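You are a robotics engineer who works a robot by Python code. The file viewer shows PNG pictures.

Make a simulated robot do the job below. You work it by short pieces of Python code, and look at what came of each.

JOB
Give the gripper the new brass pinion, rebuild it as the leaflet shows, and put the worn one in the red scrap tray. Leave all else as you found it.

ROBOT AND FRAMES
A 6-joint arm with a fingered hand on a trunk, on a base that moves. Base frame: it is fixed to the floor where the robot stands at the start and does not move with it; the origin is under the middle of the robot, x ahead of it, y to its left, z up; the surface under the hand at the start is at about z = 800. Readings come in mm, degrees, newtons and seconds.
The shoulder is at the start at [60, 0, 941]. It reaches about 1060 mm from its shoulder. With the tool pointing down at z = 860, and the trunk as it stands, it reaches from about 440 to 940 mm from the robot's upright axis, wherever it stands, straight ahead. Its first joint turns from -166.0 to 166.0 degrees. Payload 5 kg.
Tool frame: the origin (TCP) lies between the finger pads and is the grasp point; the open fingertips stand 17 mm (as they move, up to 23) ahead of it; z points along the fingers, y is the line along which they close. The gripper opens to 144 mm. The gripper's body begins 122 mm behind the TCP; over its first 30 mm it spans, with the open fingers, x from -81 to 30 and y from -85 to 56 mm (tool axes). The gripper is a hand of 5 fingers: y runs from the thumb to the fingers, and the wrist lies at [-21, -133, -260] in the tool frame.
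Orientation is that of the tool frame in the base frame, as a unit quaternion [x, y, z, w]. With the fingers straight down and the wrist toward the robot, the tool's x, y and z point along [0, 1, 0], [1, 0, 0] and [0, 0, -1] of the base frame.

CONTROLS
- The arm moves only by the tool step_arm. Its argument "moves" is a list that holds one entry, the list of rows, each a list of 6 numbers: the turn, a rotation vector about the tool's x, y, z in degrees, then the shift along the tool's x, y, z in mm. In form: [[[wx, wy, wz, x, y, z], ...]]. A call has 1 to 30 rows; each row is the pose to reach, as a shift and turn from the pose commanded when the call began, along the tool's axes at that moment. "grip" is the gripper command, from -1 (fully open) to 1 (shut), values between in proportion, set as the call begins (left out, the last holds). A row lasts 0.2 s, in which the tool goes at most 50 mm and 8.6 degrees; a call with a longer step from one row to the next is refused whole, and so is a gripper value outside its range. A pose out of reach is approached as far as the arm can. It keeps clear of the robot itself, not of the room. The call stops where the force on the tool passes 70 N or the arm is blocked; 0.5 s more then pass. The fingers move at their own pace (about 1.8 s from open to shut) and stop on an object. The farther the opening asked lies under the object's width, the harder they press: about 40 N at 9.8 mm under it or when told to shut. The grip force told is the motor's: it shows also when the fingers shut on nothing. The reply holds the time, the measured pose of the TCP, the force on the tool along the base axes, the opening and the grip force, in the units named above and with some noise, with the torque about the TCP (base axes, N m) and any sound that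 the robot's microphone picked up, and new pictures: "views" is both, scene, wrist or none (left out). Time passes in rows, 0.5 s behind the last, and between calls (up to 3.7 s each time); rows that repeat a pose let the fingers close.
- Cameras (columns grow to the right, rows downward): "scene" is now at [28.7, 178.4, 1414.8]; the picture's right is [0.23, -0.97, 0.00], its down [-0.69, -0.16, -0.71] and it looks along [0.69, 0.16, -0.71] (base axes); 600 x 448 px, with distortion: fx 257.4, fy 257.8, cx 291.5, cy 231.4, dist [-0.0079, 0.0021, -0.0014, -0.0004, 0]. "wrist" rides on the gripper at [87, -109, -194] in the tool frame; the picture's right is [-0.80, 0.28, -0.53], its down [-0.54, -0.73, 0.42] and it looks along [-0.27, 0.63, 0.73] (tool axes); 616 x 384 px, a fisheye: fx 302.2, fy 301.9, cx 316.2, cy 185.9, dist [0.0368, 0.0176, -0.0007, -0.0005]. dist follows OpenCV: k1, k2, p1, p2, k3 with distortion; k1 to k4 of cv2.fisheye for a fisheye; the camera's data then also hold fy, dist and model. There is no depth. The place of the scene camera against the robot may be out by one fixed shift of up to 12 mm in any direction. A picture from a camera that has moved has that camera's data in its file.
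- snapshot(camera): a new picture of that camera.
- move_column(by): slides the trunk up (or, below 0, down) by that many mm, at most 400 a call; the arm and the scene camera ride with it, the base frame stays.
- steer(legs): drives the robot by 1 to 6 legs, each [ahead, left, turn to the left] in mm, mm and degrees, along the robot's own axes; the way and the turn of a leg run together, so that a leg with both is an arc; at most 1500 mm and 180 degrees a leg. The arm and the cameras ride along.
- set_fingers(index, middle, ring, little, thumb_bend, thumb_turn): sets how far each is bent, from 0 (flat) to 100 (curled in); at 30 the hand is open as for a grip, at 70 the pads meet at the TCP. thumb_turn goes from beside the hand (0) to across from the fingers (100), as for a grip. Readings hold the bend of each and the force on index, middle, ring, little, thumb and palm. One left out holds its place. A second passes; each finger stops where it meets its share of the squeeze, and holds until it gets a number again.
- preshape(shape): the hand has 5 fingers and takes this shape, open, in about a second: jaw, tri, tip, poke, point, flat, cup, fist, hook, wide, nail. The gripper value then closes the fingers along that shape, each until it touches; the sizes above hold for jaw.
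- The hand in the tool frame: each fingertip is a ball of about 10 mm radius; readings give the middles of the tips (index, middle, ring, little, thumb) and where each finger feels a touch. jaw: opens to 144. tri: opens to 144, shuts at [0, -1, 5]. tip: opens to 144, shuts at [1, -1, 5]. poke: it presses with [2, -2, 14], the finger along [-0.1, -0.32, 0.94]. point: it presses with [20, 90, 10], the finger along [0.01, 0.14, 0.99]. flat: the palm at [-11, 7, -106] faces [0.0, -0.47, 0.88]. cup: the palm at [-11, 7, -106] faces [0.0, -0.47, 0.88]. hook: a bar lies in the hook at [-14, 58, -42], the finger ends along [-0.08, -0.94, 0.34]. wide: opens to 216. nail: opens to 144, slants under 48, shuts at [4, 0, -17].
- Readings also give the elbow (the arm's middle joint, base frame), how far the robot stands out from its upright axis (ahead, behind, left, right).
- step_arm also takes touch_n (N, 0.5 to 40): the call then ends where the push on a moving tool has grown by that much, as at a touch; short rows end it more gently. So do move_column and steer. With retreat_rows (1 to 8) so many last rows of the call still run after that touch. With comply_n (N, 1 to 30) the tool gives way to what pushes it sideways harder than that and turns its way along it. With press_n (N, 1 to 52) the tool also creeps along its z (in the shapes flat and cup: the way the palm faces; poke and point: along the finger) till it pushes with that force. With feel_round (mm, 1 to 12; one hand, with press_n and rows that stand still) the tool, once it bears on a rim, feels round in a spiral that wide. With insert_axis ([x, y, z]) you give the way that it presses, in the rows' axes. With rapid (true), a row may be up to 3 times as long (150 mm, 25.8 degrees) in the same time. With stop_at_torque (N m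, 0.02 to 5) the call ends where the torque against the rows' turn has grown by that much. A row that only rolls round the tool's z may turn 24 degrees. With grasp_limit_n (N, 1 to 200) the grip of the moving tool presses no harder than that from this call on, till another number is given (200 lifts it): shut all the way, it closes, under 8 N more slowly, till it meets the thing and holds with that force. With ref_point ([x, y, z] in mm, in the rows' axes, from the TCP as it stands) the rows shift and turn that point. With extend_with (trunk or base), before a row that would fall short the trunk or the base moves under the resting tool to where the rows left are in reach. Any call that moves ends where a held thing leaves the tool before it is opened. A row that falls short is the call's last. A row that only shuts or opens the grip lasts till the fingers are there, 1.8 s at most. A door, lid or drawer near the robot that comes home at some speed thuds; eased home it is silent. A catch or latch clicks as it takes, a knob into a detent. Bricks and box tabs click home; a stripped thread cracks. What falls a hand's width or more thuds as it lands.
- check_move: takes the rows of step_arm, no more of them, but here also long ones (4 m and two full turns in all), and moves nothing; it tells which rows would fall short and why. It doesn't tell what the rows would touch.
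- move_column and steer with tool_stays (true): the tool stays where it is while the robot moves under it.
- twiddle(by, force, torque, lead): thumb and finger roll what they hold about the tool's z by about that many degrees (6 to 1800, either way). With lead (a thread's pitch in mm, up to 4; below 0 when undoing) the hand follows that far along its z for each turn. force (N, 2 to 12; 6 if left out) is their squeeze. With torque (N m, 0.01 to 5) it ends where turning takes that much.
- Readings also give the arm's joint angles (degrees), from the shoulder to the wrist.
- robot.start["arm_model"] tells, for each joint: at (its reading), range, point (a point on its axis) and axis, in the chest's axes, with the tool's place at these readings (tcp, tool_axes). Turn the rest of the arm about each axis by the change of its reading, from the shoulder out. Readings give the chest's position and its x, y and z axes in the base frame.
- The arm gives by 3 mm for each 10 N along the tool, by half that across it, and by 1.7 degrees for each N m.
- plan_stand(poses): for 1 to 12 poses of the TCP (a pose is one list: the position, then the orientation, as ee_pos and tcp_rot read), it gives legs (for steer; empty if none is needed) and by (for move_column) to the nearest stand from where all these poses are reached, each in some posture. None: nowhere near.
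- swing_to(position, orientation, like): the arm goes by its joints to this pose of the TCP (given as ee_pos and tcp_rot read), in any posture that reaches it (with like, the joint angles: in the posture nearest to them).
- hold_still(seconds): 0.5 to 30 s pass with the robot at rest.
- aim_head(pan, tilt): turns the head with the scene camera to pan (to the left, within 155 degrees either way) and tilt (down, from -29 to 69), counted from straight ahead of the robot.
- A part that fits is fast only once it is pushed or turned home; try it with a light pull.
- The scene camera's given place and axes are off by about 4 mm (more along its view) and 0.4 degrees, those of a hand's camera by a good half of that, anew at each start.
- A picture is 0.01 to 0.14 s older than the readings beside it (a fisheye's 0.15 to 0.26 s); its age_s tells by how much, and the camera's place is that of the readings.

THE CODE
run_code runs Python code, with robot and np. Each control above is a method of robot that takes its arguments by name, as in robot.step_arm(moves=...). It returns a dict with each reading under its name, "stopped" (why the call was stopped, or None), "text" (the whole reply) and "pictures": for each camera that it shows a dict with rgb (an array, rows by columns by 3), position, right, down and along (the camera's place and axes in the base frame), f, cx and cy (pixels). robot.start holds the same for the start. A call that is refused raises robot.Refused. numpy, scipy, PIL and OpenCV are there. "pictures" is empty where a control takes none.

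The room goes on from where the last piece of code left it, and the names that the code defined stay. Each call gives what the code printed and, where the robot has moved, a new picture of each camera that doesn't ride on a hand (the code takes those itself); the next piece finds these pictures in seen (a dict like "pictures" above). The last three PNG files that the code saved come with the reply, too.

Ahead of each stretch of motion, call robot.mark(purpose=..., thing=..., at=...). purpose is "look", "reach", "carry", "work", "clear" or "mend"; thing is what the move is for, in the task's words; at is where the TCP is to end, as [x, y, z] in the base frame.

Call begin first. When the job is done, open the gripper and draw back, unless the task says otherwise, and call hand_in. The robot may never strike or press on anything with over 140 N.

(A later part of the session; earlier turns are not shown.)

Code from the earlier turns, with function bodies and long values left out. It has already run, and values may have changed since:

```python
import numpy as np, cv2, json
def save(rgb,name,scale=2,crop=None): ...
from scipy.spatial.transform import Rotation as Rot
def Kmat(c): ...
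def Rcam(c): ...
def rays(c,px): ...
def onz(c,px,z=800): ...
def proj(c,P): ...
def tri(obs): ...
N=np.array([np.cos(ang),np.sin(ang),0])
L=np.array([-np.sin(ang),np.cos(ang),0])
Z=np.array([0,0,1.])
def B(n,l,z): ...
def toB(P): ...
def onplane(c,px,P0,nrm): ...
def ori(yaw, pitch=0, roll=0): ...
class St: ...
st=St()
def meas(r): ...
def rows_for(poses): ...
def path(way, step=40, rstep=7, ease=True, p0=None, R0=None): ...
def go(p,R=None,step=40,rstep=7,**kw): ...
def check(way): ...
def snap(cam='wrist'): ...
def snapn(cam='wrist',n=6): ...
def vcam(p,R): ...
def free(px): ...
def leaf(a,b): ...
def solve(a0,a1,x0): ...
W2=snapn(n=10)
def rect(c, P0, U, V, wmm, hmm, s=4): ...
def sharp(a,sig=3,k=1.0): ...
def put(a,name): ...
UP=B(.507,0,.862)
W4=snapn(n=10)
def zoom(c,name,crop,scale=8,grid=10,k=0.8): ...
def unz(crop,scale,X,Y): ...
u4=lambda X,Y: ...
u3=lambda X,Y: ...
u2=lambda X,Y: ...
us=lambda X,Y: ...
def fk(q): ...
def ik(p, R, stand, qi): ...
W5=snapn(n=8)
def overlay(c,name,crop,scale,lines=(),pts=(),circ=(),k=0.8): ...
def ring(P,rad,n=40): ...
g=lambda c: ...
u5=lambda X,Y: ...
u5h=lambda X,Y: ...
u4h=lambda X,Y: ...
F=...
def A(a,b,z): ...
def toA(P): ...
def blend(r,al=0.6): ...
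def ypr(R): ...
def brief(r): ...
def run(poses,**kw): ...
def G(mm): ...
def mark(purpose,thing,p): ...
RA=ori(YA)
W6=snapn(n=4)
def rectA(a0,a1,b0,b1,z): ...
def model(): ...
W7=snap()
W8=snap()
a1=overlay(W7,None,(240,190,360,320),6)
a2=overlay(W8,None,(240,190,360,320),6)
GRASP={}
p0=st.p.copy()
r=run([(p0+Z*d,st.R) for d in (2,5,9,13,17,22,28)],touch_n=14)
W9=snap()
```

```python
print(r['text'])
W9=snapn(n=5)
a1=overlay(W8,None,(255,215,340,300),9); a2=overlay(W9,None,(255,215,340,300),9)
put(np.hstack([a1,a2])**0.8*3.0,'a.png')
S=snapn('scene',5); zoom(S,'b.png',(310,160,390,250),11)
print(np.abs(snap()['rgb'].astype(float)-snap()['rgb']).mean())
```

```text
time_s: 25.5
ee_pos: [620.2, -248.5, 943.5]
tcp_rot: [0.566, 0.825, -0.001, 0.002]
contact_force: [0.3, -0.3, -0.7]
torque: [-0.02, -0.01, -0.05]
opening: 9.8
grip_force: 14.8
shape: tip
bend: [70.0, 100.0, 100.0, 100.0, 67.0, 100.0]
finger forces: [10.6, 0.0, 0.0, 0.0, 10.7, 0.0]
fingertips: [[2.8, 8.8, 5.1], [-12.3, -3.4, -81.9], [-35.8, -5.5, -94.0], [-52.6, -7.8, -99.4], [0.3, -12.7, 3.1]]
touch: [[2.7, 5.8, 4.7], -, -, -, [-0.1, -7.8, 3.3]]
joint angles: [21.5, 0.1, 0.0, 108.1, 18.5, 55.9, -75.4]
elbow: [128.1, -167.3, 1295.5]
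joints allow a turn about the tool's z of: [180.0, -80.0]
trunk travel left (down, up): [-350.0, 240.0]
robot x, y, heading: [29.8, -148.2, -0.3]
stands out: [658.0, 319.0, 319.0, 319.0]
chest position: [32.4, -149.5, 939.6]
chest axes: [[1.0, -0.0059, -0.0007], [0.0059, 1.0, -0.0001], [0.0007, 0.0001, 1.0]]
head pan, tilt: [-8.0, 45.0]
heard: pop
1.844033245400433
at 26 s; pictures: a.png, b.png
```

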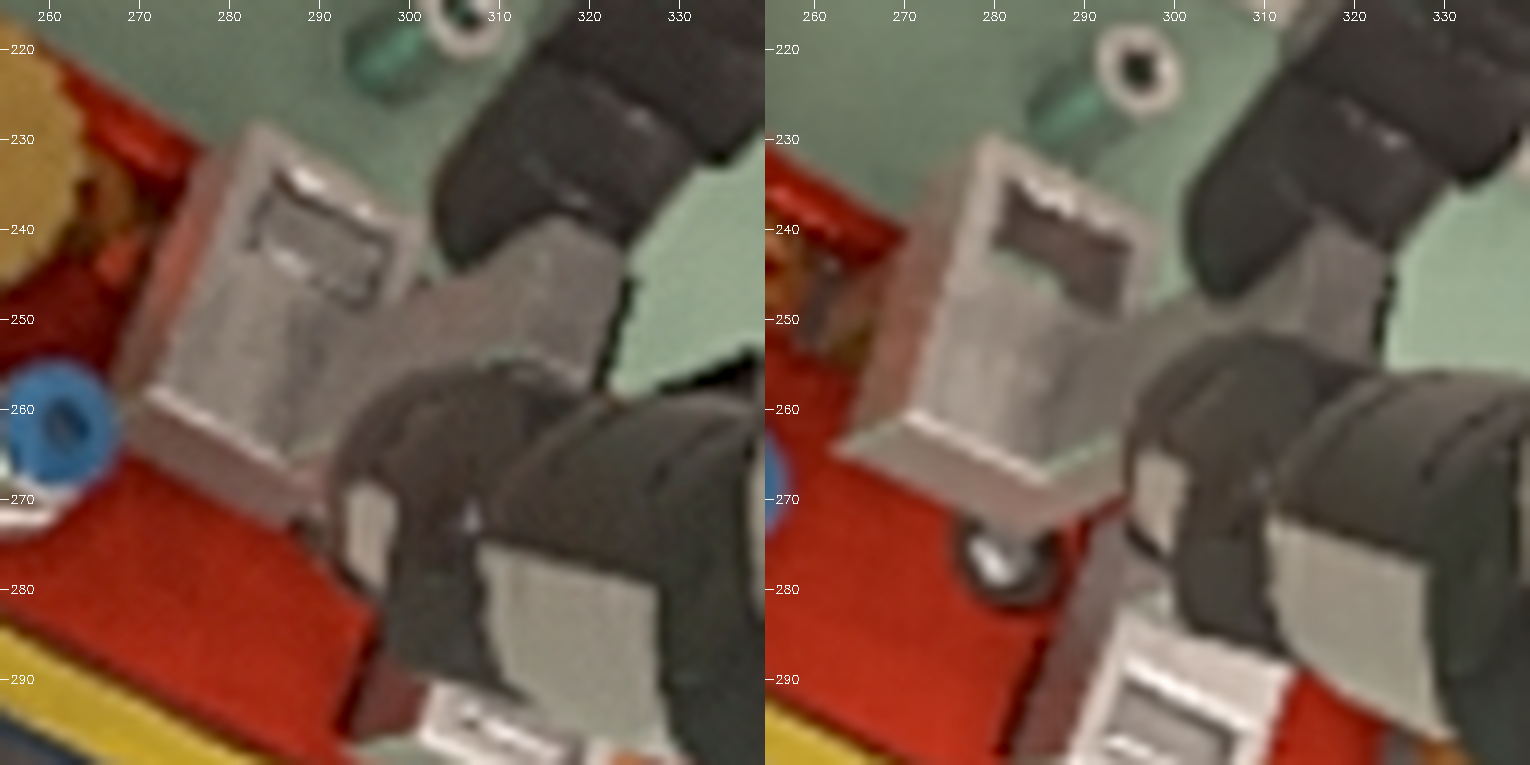

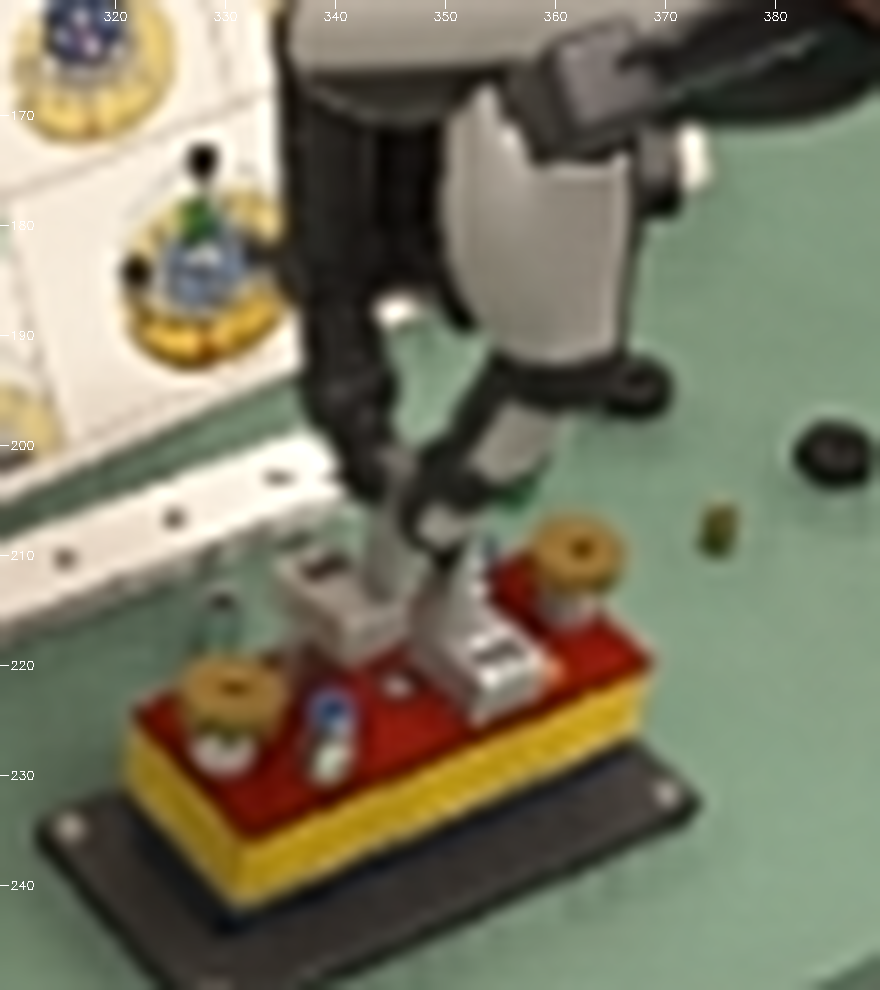

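```python
def flow(pts,R1=None,step=35,rad=25,rstep=7,turn=(0.1,0.85),endslow=True):
    # rounded path from the present pose through pts, the turn spread over the middle of the way
    P=[st.p]+[np.array(x,float) for x in pts]; R1=st.R if R1 is None else R1; dense=[P[0]]
    for i in range(1,len(P)-1):
        a=P[i-1]-P[i]; b=P[i+1]-P[i]; la=np.linalg.norm(a); lb=np.linalg.norm(b)
        ra=min(rad,la*(0.9 if i==1 else 0.5)); rb=min(rad,lb*(0.9 if i==len(P)-2 else 0.5))
        for t in np.linspace(0,1,9): dense.append(P[i]+a/la*ra*(1-t)**2+b/lb*rb*t**2)
    dense.append(P[-1]); dense=np.array(dense)
    s=np.r_[0,np.cumsum(np.linalg.norm(np.diff(dense,axis=0),axis=1))]; T=s[-1]
    rv=Rot.from_matrix(st.R.T@R1).as_rotvec(); angd=np.degrees(np.linalg.norm(rv))
    eff=max(T/step,angd/(turn[1]-turn[0])/rstep); n=int(np.ceil(eff))+2
    wts=np.ones(n); wts[0]=0.35; wts[-1]=0.3
    if n>4: wts[1]=0.7; wts[-2]=0.65
    u=np.cumsum(wts)/wts.sum(); out=[]
    for x in u:
        p=np.array([np.interp(x*T,s,dense[:,k]) for k in range(3)]); f=np.clip((x-turn[0])/(turn[1]-turn[0]),0,1)
        out.append((p,st.R@Rot.from_rotvec(rv*f).as_matrix()))
    return out
def down(dist,touch=3,step=2.5,**kw):
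    p0=st.p.copy(); n=int(np.ceil(dist/step))
    return run([(p0-Z*dist*(i+1)/n,st.R) for i in range(n)],touch_n=touch,**kw)
for nm,c,px in [('brass',W4,(316,265)),('black',W4,(340,233)),('green',W4,(304,217)),('black2',W6,(404,317)),('bush',W6,(23,154))]: print(nm,toA(onz(c,px,805)))
way=flow([A(-0.5,12,970),A(-10,170,970),A(-10,170,866)],RA)
check(way)
check([(A(-15,-215,815),RA),(A(-15,-315,815),RA),(A(-75,-185,812),RA)])
```

```text
brass [  50.6 -183.9  805. ]
black [ 122.  -208.2  805. ]
green [ 112.1 -140.1  805. ]
black2 [  58.6 -245.1  805. ]
bush [-23.7 318.1 805. ]
every row is in reach
fingertips at the last pose, as now bent (base frame): [[563.0, -98.0, 860.0], [557.0, -116.0, 948.0], [563.0, -140.0, 959.0], [567.0, -155.0, 965.0], [544.0, -108.0, 862.0]]
every row is in reach
fingertips at the last pose, as now bent (base frame): [[628.0, -453.0, 806.0], [622.0, -471.0, 894.0], [628.0, -494.0, 905.0], [632.0, -510.0, 911.0], [609.0, -463.0, 808.0]]
at 26 s; pictures: scene
```

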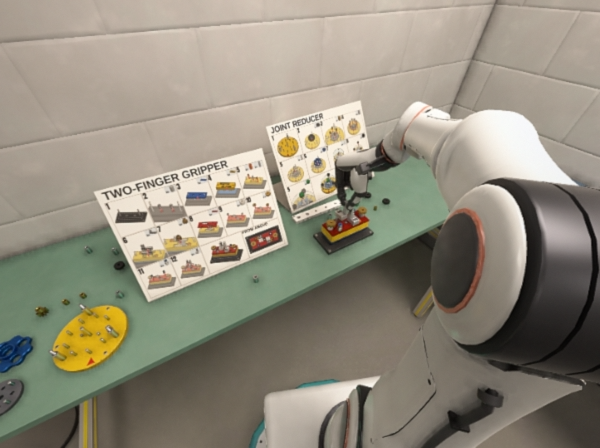

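```python
r=run(way)
Wa=snap()
r=down(20,touch=3)
Wb=snapn(n=3)
a1=overlay(Wa,None,(240,200,350,310),7); a2=overlay(Wb,None,(240,200,350,310),7)
put(np.hstack([a1,a2]),'a.png')
```

```text
t 28.0 A [ -8.7 170.2 865.3] ypr [21.19, 0.25, 0.03] F [0.1, 0.4, 0.0] T [-0.01, -0.01, -0.01] open 9.8 gf 15.0 ff [12.0, 0.0, 0.1, 0.0, 11.8, 0.1] tips [2.8 8.8 5.1] [  1.4 -12.6   2.7] stopped None
    ['touch: [[1.9, 5.6, 3.5], -, -, -, [1.3, -7.7, 2.2]]']
t 29.9 A [ -8.9 171.  854.6] ypr [21.19, 0.16, -0.03] F [-0.8, 0.4, -0.4] T [0.01, -0.02, -0.02] open 10.2 gf 14.6 ff [11.9, 0.0, 0.0, 0.2, 12.1, 0.1] tips [2.9 9.8 3.5] [  0.7 -13.8   2.6] stopped stopped in row 7: the force on the tool changed by as much as was asked; the commanded pose now lies on the row's line, as far along as the tool got
    ['touch: [[1.4, 4.6, 4.5], -, -, -, [1.4, -7.7, 3.4]]', "stopped in row 7: the force on the tool changed by as much as was asked; the commanded pose now lies on the row's line, as far along as the tool got"]
at 30 s; pictures: scene, a.png
```

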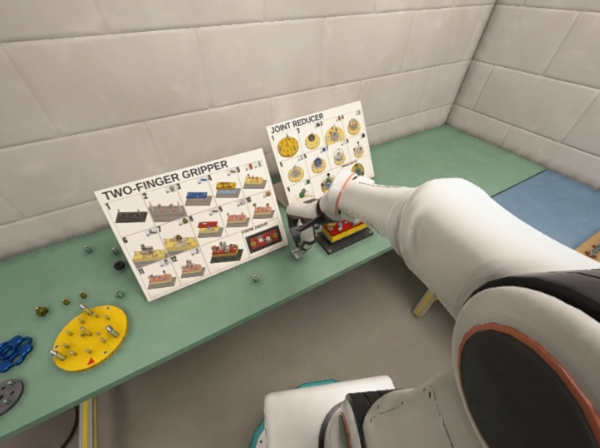

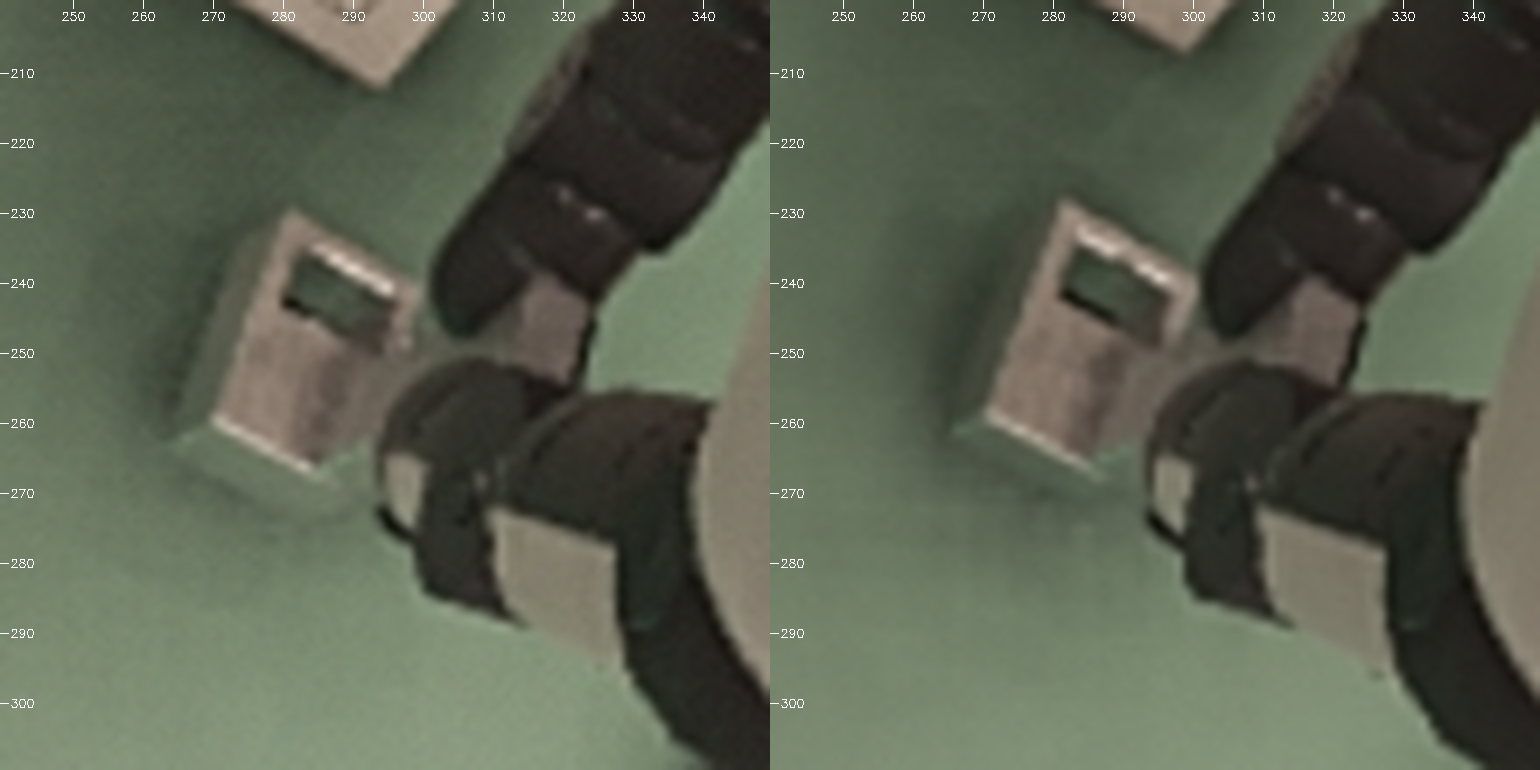

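```python
PARK={}
PARK['jawL']=dict(pose=meas(r),img=Wb)
mark('clear','left jaw',st.p+Z*30)
r=run([(st.p,st.R)],grip=G(40))
PARK['jawL']['free']=snapn(n=3)
mark('reach','right jaw',A(1,-12.8,914))
r=run(flow([st.p+Z*105,A(1,-12.8,960),A(1,-12.8,914)],RA))
Wa=snapn(n=3)
a1=overlay(PARK['jawL']['free'],None,(240,200,350,310),6); a2=overlay(Wa,None,(220,200,370,310),6,model())
put(np.hstack([a1,a2]),'a.png')
```

```text
t 31.8 A [ -9.6 171.3 852.6] ypr [20.62, 0.09, 0.07] F [0.6, -0.3, -0.9] T [0.02, -0.01, 0.01] open 40.6 gf 0.1 ff [0.1, 0.0, 0.1, 0.0, 0.1, 0.0] tips [-0.6 30.7  6.6] [ -0.4 -31.2   4.2] stopped None
    ['mean force: [0.13, -0.04, 0.28]']
t 35.2 A [  0.6 -13.2 912.8] ypr [20.78, -0.19, -0.13] F [-0.6, -0.8, -0.7] T [-0.05, 0.04, 0.03] open 40.6 gf 0.1 ff [0.1, 0.0, 0.0, 0.1, 0.0, 0.0] tips [-0.6 30.7  6.6] [ -0.4 -31.2   4.2] stopped None
at 35 s; pictures: scene, a.png
```

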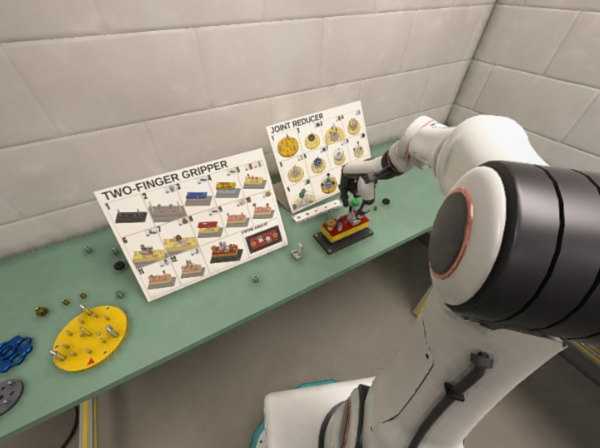

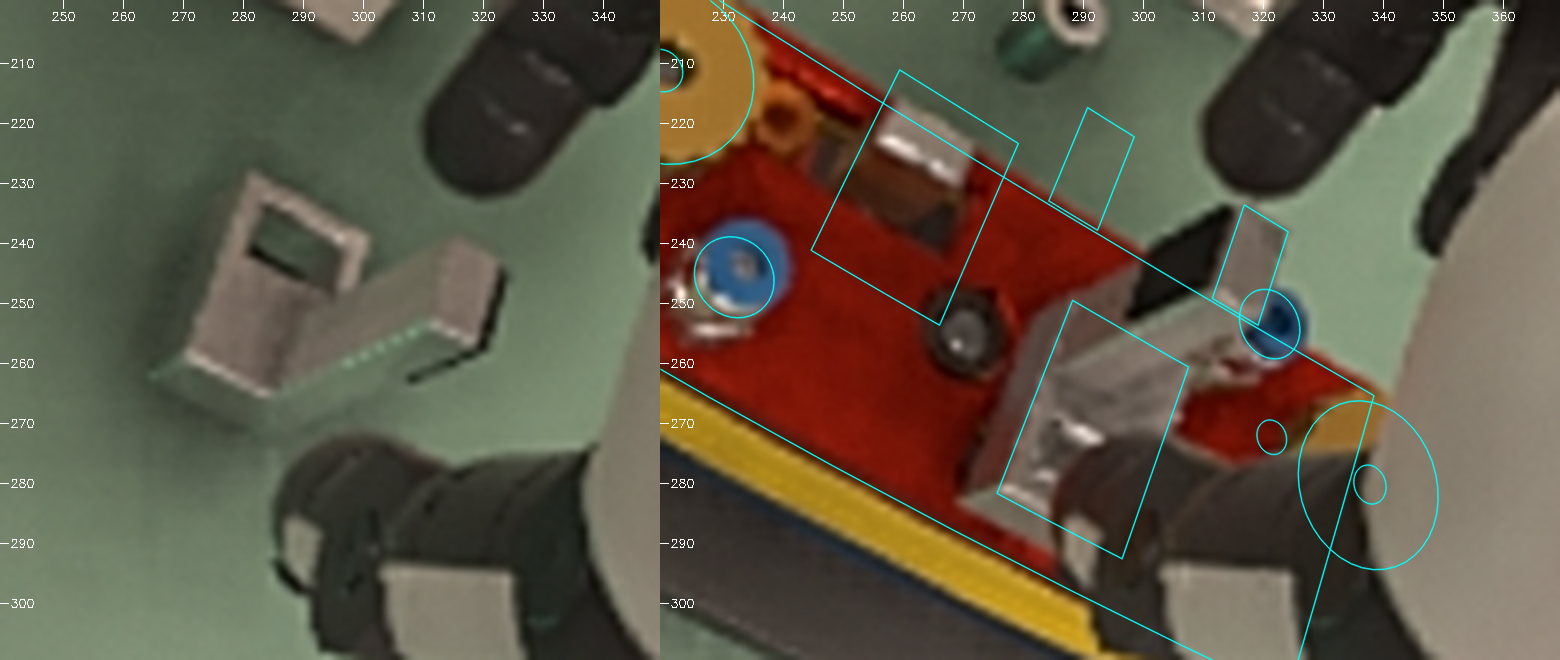

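```python
pre=Wa
r=run([(st.p,st.R)],grip=1,grasp_limit_n=14)
Wa=snapn(n=3); GRASP['jawR']=dict(pose=meas(r),img=Wa,pre=pre,r=r)
mark('carry','right jaw',A(0,-135,852))
p0=st.p.copy()
r=run([(p0+Z*d,st.R) for d in (2,5,9,13,17,22,28)],touch_n=14)
Wb=snapn(n=3)
a1=overlay(Wa,None,(240,200,350,310),7); a2=overlay(Wb,None,(240,200,350,310),7)
put(np.hstack([a1,a2]),'a.png')
```

```text
t 36.9 A [  0.6 -13.2 912.4] ypr [20.78, -0.19, -0.13] F [0.3, -0.4, 0.5] T [-0.03, -0.02, -0.02] open 10.3 gf 14.4 ff [10.3, 0.1, 0.0, 0.0, 9.6, 0.0] tips [ 2.1 11.9  5.6] [ -0.2 -17.7   4. ] stopped None
    ['mean force: [0.18, 0.12, 0.28]', 'touch: [[1.4, 5.0, 6.1], -, -, -, [0.0, -8.9, 4.1]]']
t 38.8 A [  1.7 -13.6 941. ] ypr [20.78, -0.19, -0.13] F [-0.2, 0.2, 0.1] T [0.01, 0.0, 0.0] open 9.0 gf 13.7 ff [12.2, 0.0, 0.1, 0.0, 12.2, 0.1] tips [ 2.1 11.9  5.6] [ -0.2 -17.7   4. ] stopped None
    ['touch: [[2.9, 5.2, 5.8], -, -, -, [-0.1, -8.8, 3.9]]', 'heard: pop']
at 39 s; pictures: scene, a.png
```

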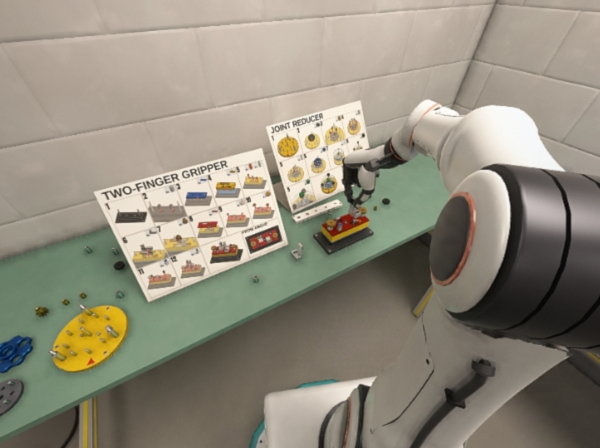

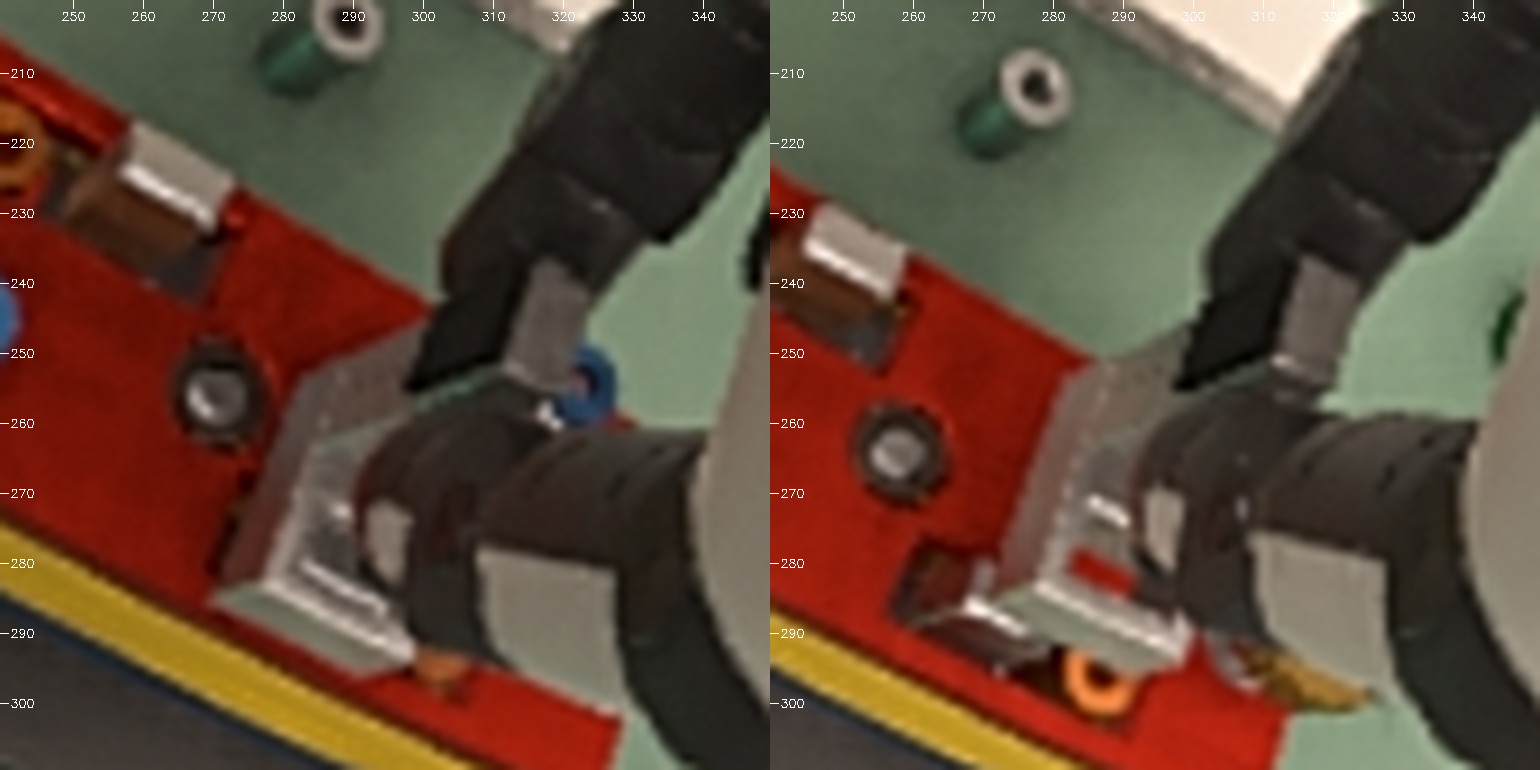

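```python
r=run(flow([A(1,-13,966),A(0,-135,966),A(0,-135,858)],RA))
r=down(14,touch=2.5,step=2)
PARK['jawR']=dict(pose=meas(r),img=snapn(n=3))
mark('clear','right jaw',st.p+Z*30)
r=run([(st.p,st.R)],grip=G(36))
PARK['jawR']['free']=snapn(n=3); PARK['jawR']['freepose']=meas(r)
a1=overlay(PARK['jawR']['img'],None,(240,200,350,310),7); a2=overlay(PARK['jawR']['free'],None,(240,200,350,310),7)
put(np.hstack([a1,a2]),'a.png')
u6=lambda X,Y:(W6,unz((165,205),8,X,Y)); u7=lambda X,Y:(W7,unz((170,190),8,X,Y))
P,e=tri(F['fitL']+[u6(652,523),u7(735,577)]); print(toA(P),e)
zoom(W6,'b.png',(215,135,355,245),9)
```

```text
t 41.2 A [   0.8 -135.4  856.6] ypr [20.78, 0.19, 0.13] F [-0.9, 0.2, -0.2] T [0.02, -0.02, -0.01] open 9.0 gf 14.5 ff [12.2, 0.0, 0.1, 0.0, 12.3, 0.0] tips [ 2.1 11.9  5.6] [ -0.2 -17.7   4. ] stopped None
    ['touch: [[1.7, 5.4, 5.8], -, -, -, [0.4, -8.6, 4.6]]']
t 43.3 A [  -0.1 -135.9  847.7] ypr [20.78, 0.19, 0.13] F [0.6, 0.1, 0.0] T [-0.01, -0.01, -0.02] open 9.9 gf 14.0 ff [13.3, 0.0, 0.1, 0.0, 13.5, 0.1] tips [ 2.1 11.9  5.6] [ -0.7 -16.6   4.3] stopped stopped in row 7: the force on the tool changed by as much as was asked; the commanded pose now lies on the row's line, as far along as the tool got
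    ['touch: [[1.1, 4.9, 5.7], -, -, -, [0.7, -8.8, 3.9]]', "stopped in row 7: the force on the tool changed by as much as was asked; the commanded pose now lies on the row's line, as far along as the tool got"]
t 45.0 A [  -0.  -136.   847.5] ypr [20.78, 0.19, 0.13] F [0.0, -0.7, -0.1] T [-0.03, 0.02, -0.02] open 37.4 gf 0.1 ff [0.0, 0.1, 0.0, 0.0, 0.1, 0.0] tips [ 0.2 28.1  5.7] [ -0.4 -29.4   3.7] stopped None
    ['mean force: [-0.22, 0.14, 0.22]']
[-16.3  37.8 884.3] [array([0.1, 0.2]), array([-0. , -0.4]), array([0.4, 0.1]), array([-0.2, -0.1]), array([-0.6,  0.1])]
at 45 s; pictures: scene, a.png, b.png
```

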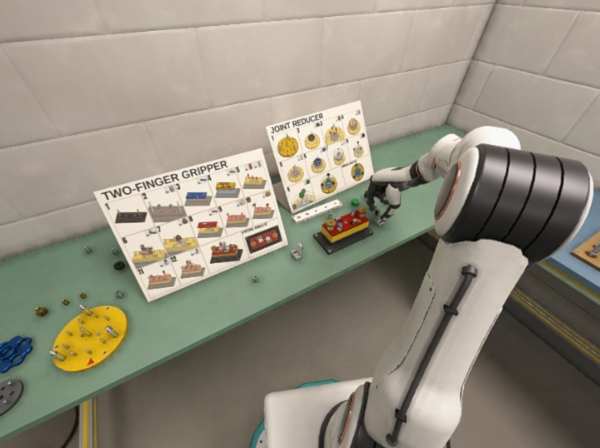

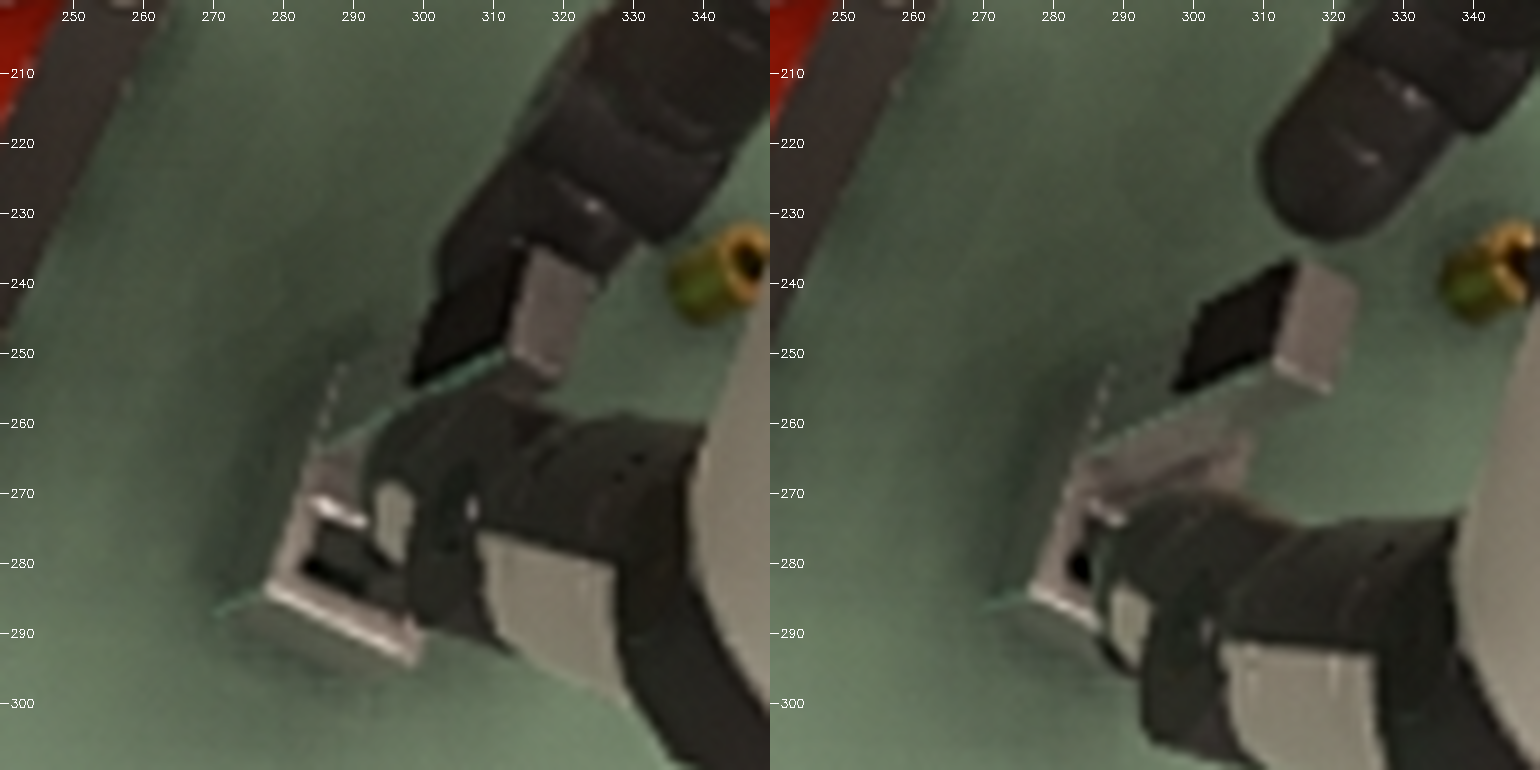

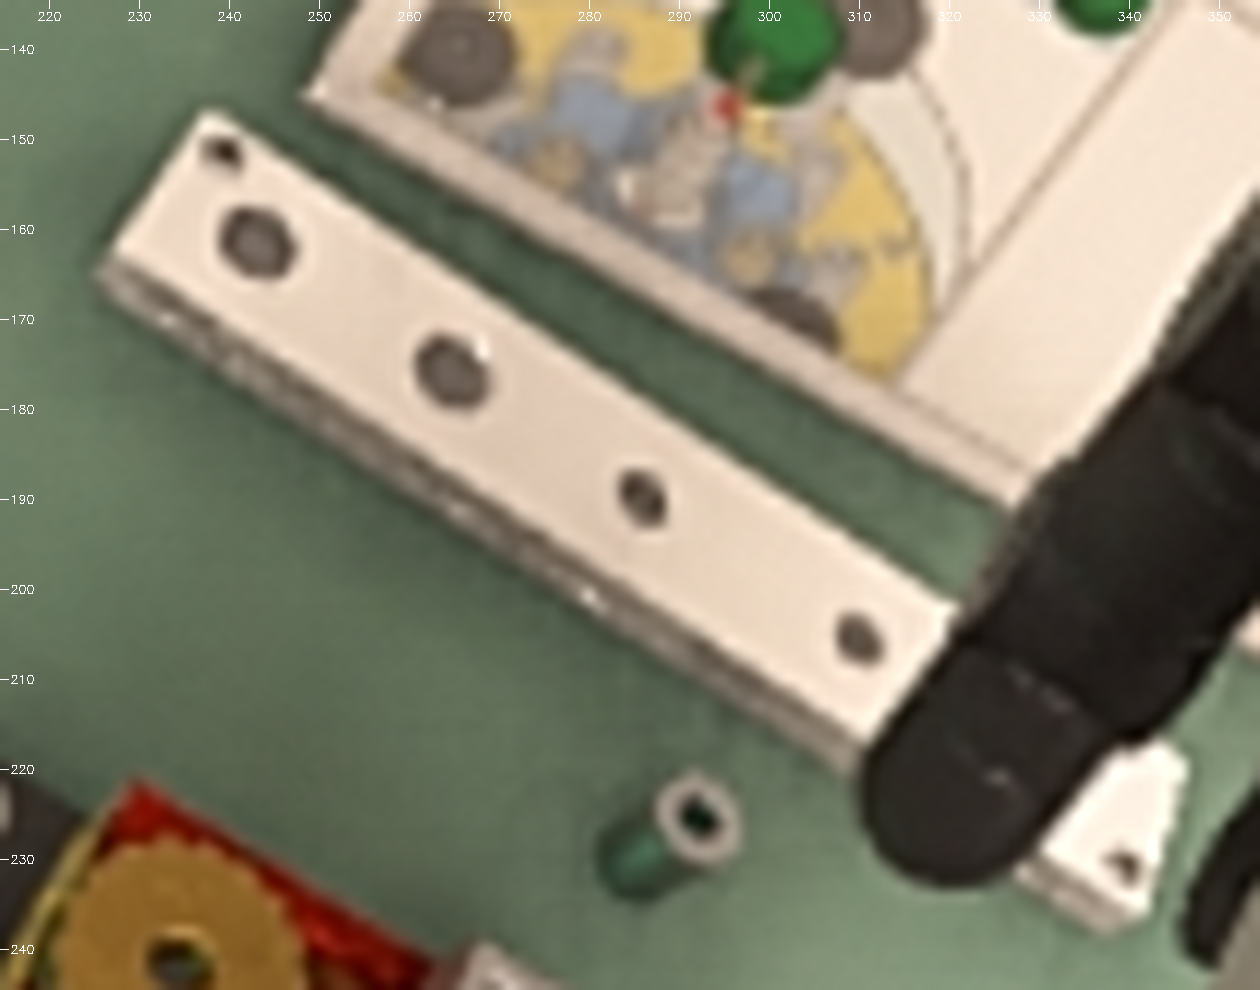

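```python
W10=snapn(n=10)
save(W10['rgb'],'w.png',2)
zoom(W10,'a.png',(110,100,290,260),8)
put(sharp(rect(W2,leaf(0.0,0.31),-L,-UP,170,95,8),8),'b.png')
```

```text
at 45 s; pictures: w.png, a.png, b.png
```

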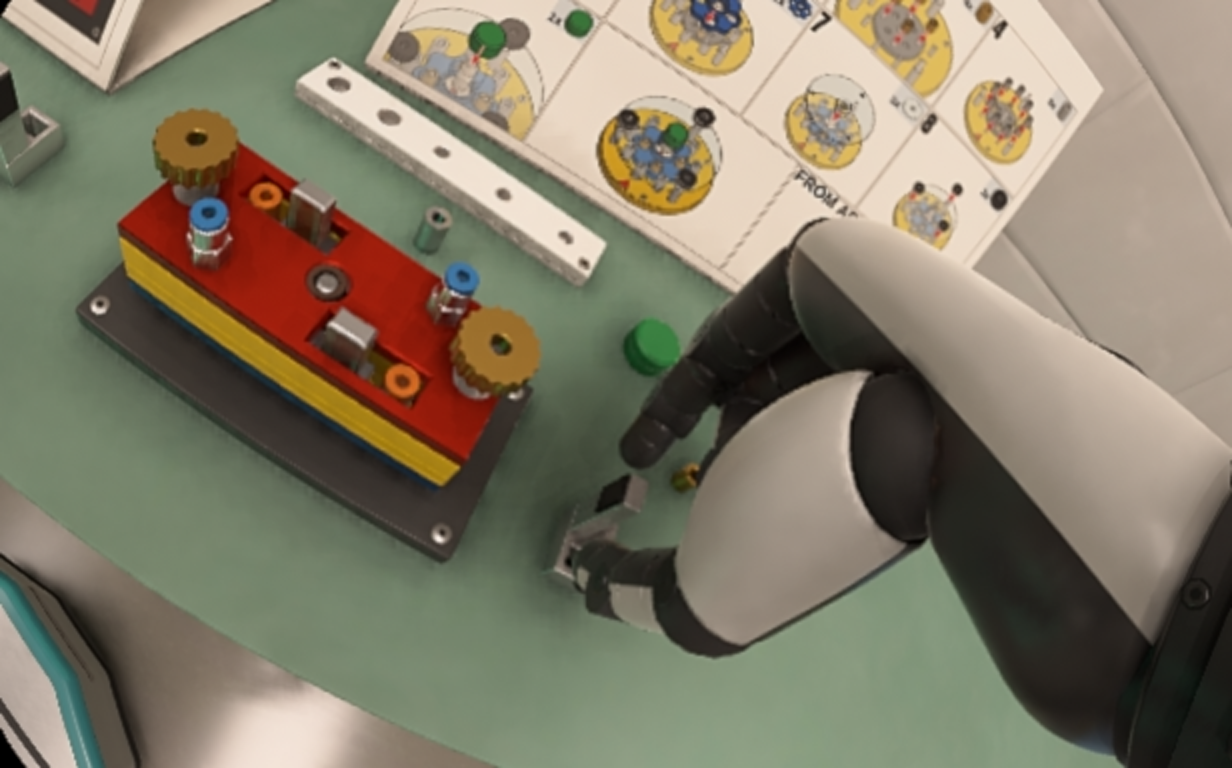

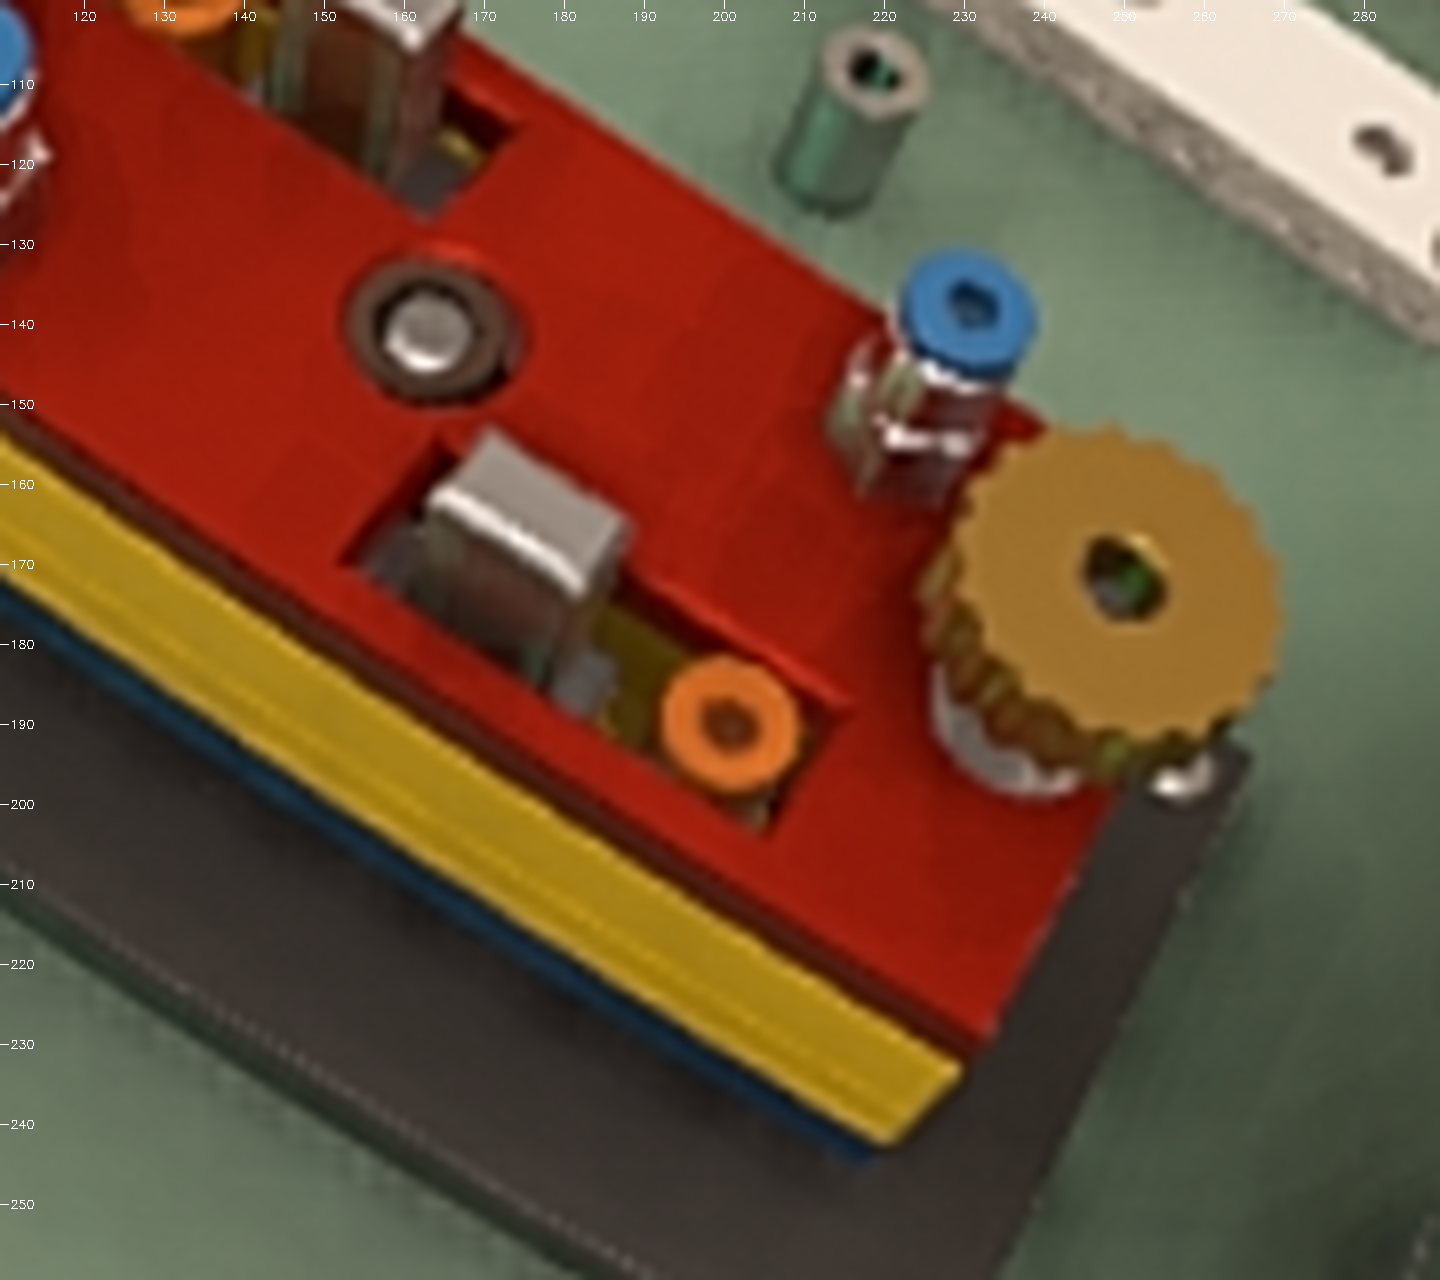

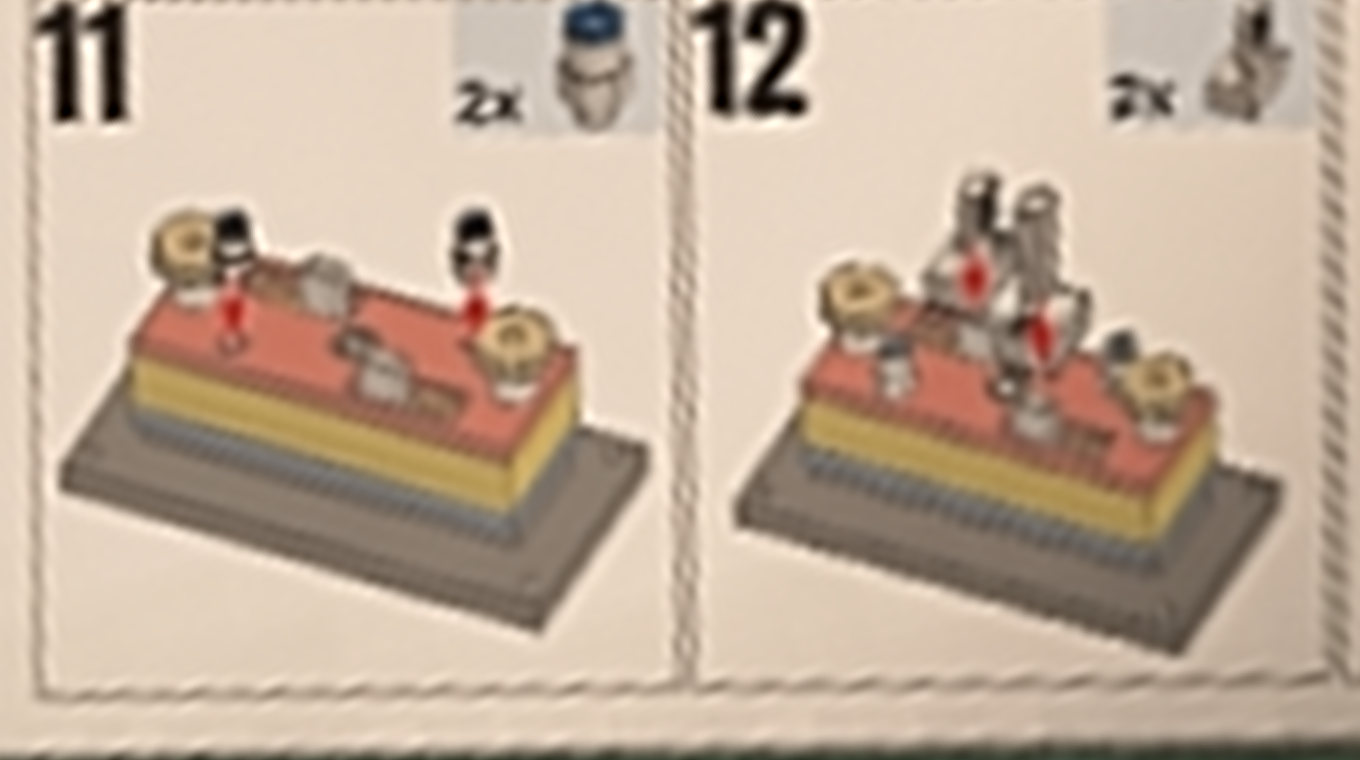

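```python
def blob(c,px,rad=6,dark=True,ch=None):
    # centroid of a dark (or bright) spot near px
    im=np.asarray(c['rgb'],float); im=im.mean(2) if ch is None else im@np.array(ch); x,y=px
    for it in range(4):
        x0,y0=int(round(x)),int(round(y)); yy,xx=np.mgrid[y0-rad-1:y0+rad+2,x0-rad-1:x0+rad+2]; v=im[yy,xx]*(1 if not dark else -1)
        d=np.hypot(xx-x,yy-y); bg=np.median(v[(d>rad-1)&(d<rad+1)]); pk=np.percentile(v[d<rad],92)
        wv=np.clip((v-bg)/(pk-bg)*2-0.4,0,1)*(d<rad); x,y=(wv*xx).sum()/wv.sum(),(wv*yy).sum()/wv.sum()
    return np.array([x,y]),wv.sum()
HOLES={}
for nm,P0 in dict(h1=B(636,-366,814),h2=B(637,-400,814),h3=B(637,-436,814),h4=B(638,-478,814),h5=B(638,-519,814)).items():
    cams=[W4,W5,W10]+([W6] if nm!='h5' else [])
    o=[(c,blob(c,proj(c,P0)[0],7 if nm in('h1','h2') else 6)[0]) for c in cams]; P,e=tri(o); HOLES[nm]=P
    ar=blob(W10,proj(W10,P)[0],7)[1]; pp=proj(W10,[P,P+N,P+L]); J=abs(np.linalg.det(pp[1:]-pp[0]))
    print(nm,toA(P),e,'dia',2*np.sqrt(ar/J/np.pi))
u10=lambda X,Y:(W10,unz((110,100),8,X,Y))
for nm,o in dict(fitR=F['fitR']+[u10(970,308)],nutR=F['nutR']+[u10(1124,578)],nutL=F['nutL']+[(W10,(98,68.5)),u6(560,300),u7(632,328)],fitL=F['fitL']+[u6(652,523),u7(735,577),(W10,(103.8,105.6))],pin=[u10(430,328),u4(765,520)],covFR=F['covFR']+[u10(992,1035)],bufR=F['bufR']+[u10(731,723)]).items():
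    P,e=tri(o); print(nm,toA(P),e)
print('pin',toA(onz(*u10(430,328),863)),toA(onz(*u10(432,332),863)))
print('tangR top',toA(onz(W10,[u10(*x)[1] for x in [(490,430),(628,520),(585,590),(428,495)]],876)))
zoom(W10,'a.png',(140,20,310,150),8)
```

```text
h1 [140.8  89.9 811.5] [array([-0.2,  0. ]), array([0.3, 0.1]), array([-0.5,  0.4]), array([ 0.3, -0.5])] dia 12.863666581547648
h2 [140.5  54.1 811.6] [array([-0.,  0.]), array([0.4, 0.1]), array([-0.8,  0.4]), array([ 0.3, -0.6])] dia 13.213385020710264
h3 [140.8  18.1 811.4] [array([0.1, 0.1]), array([ 0.2, -0. ]), array([-0.8,  0.3]), array([ 0.3, -0.4])] dia 8.906347765813797
h4 [140.8 -23.8 811.5] [array([-0.1, -0.2]), array([0.4, 0.2]), array([-0.6,  0.5]), array([ 0.3, -0.5])] dia 9.190608506329564
h5 [140.9 -65.6 811.8] [array([ 0. , -0.3]), array([ 0.5, -0.1]), array([-0.7,  0.3])] dia 8.754145858325995
fitR [ 17.9 -37.9 884.6] [array([ 0.1, -0.4]), array([ 0.6, -0.3]), array([-1.4,  0.8])]
nutR [  0.9 -59.9 888.6] [array([ 0.2, -0.5]), array([ 0.7, -0.3]), array([-1.7,  1. ])]
nutL [  0.4  59.3 889. ] [array([0.3, 0.2]), array([-1.1, -0.2]), array([ 0.5, -0.5]), array([0.8, 0.2]), array([-2. ,  1.2]), array([ 0.3, -0.2]), array([ 0.1, -0.4])]
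fitL [-16.1  37.7 884.5] [array([0.2, 0. ]), array([ 0. , -0.5]), array([ 0.5, -0.1]), array([-0. , -0.3]), array([-0.4, -0.1]), array([-1.5,  1.6])]
pin [  0.4  -0.2 864.7] [array([-0.9,  0.4]), array([ 0.6, -0.3])]
covFR [-26.3 -70.7 863.3] [array([ 0.4, -0.3]), array([ 0.7, -0.7]), array([-2.2,  1.2])]
bufR [-14.  -40.  862.1] [array([ 0.2, -0.4]), array([ 0.5, -0.5]), array([-1.5,  1. ])]
pin [  2.1  -0.  863. ] [  1.9  -0.4 863. ]
tangR top [[-10.4 -12.6 876. ]
 [-10.2 -25.6 876. ]
 [-17.4 -26.2 876. ]
 [-18.1 -12.1 876. ]]
at 45 s; pictures: a.png
```

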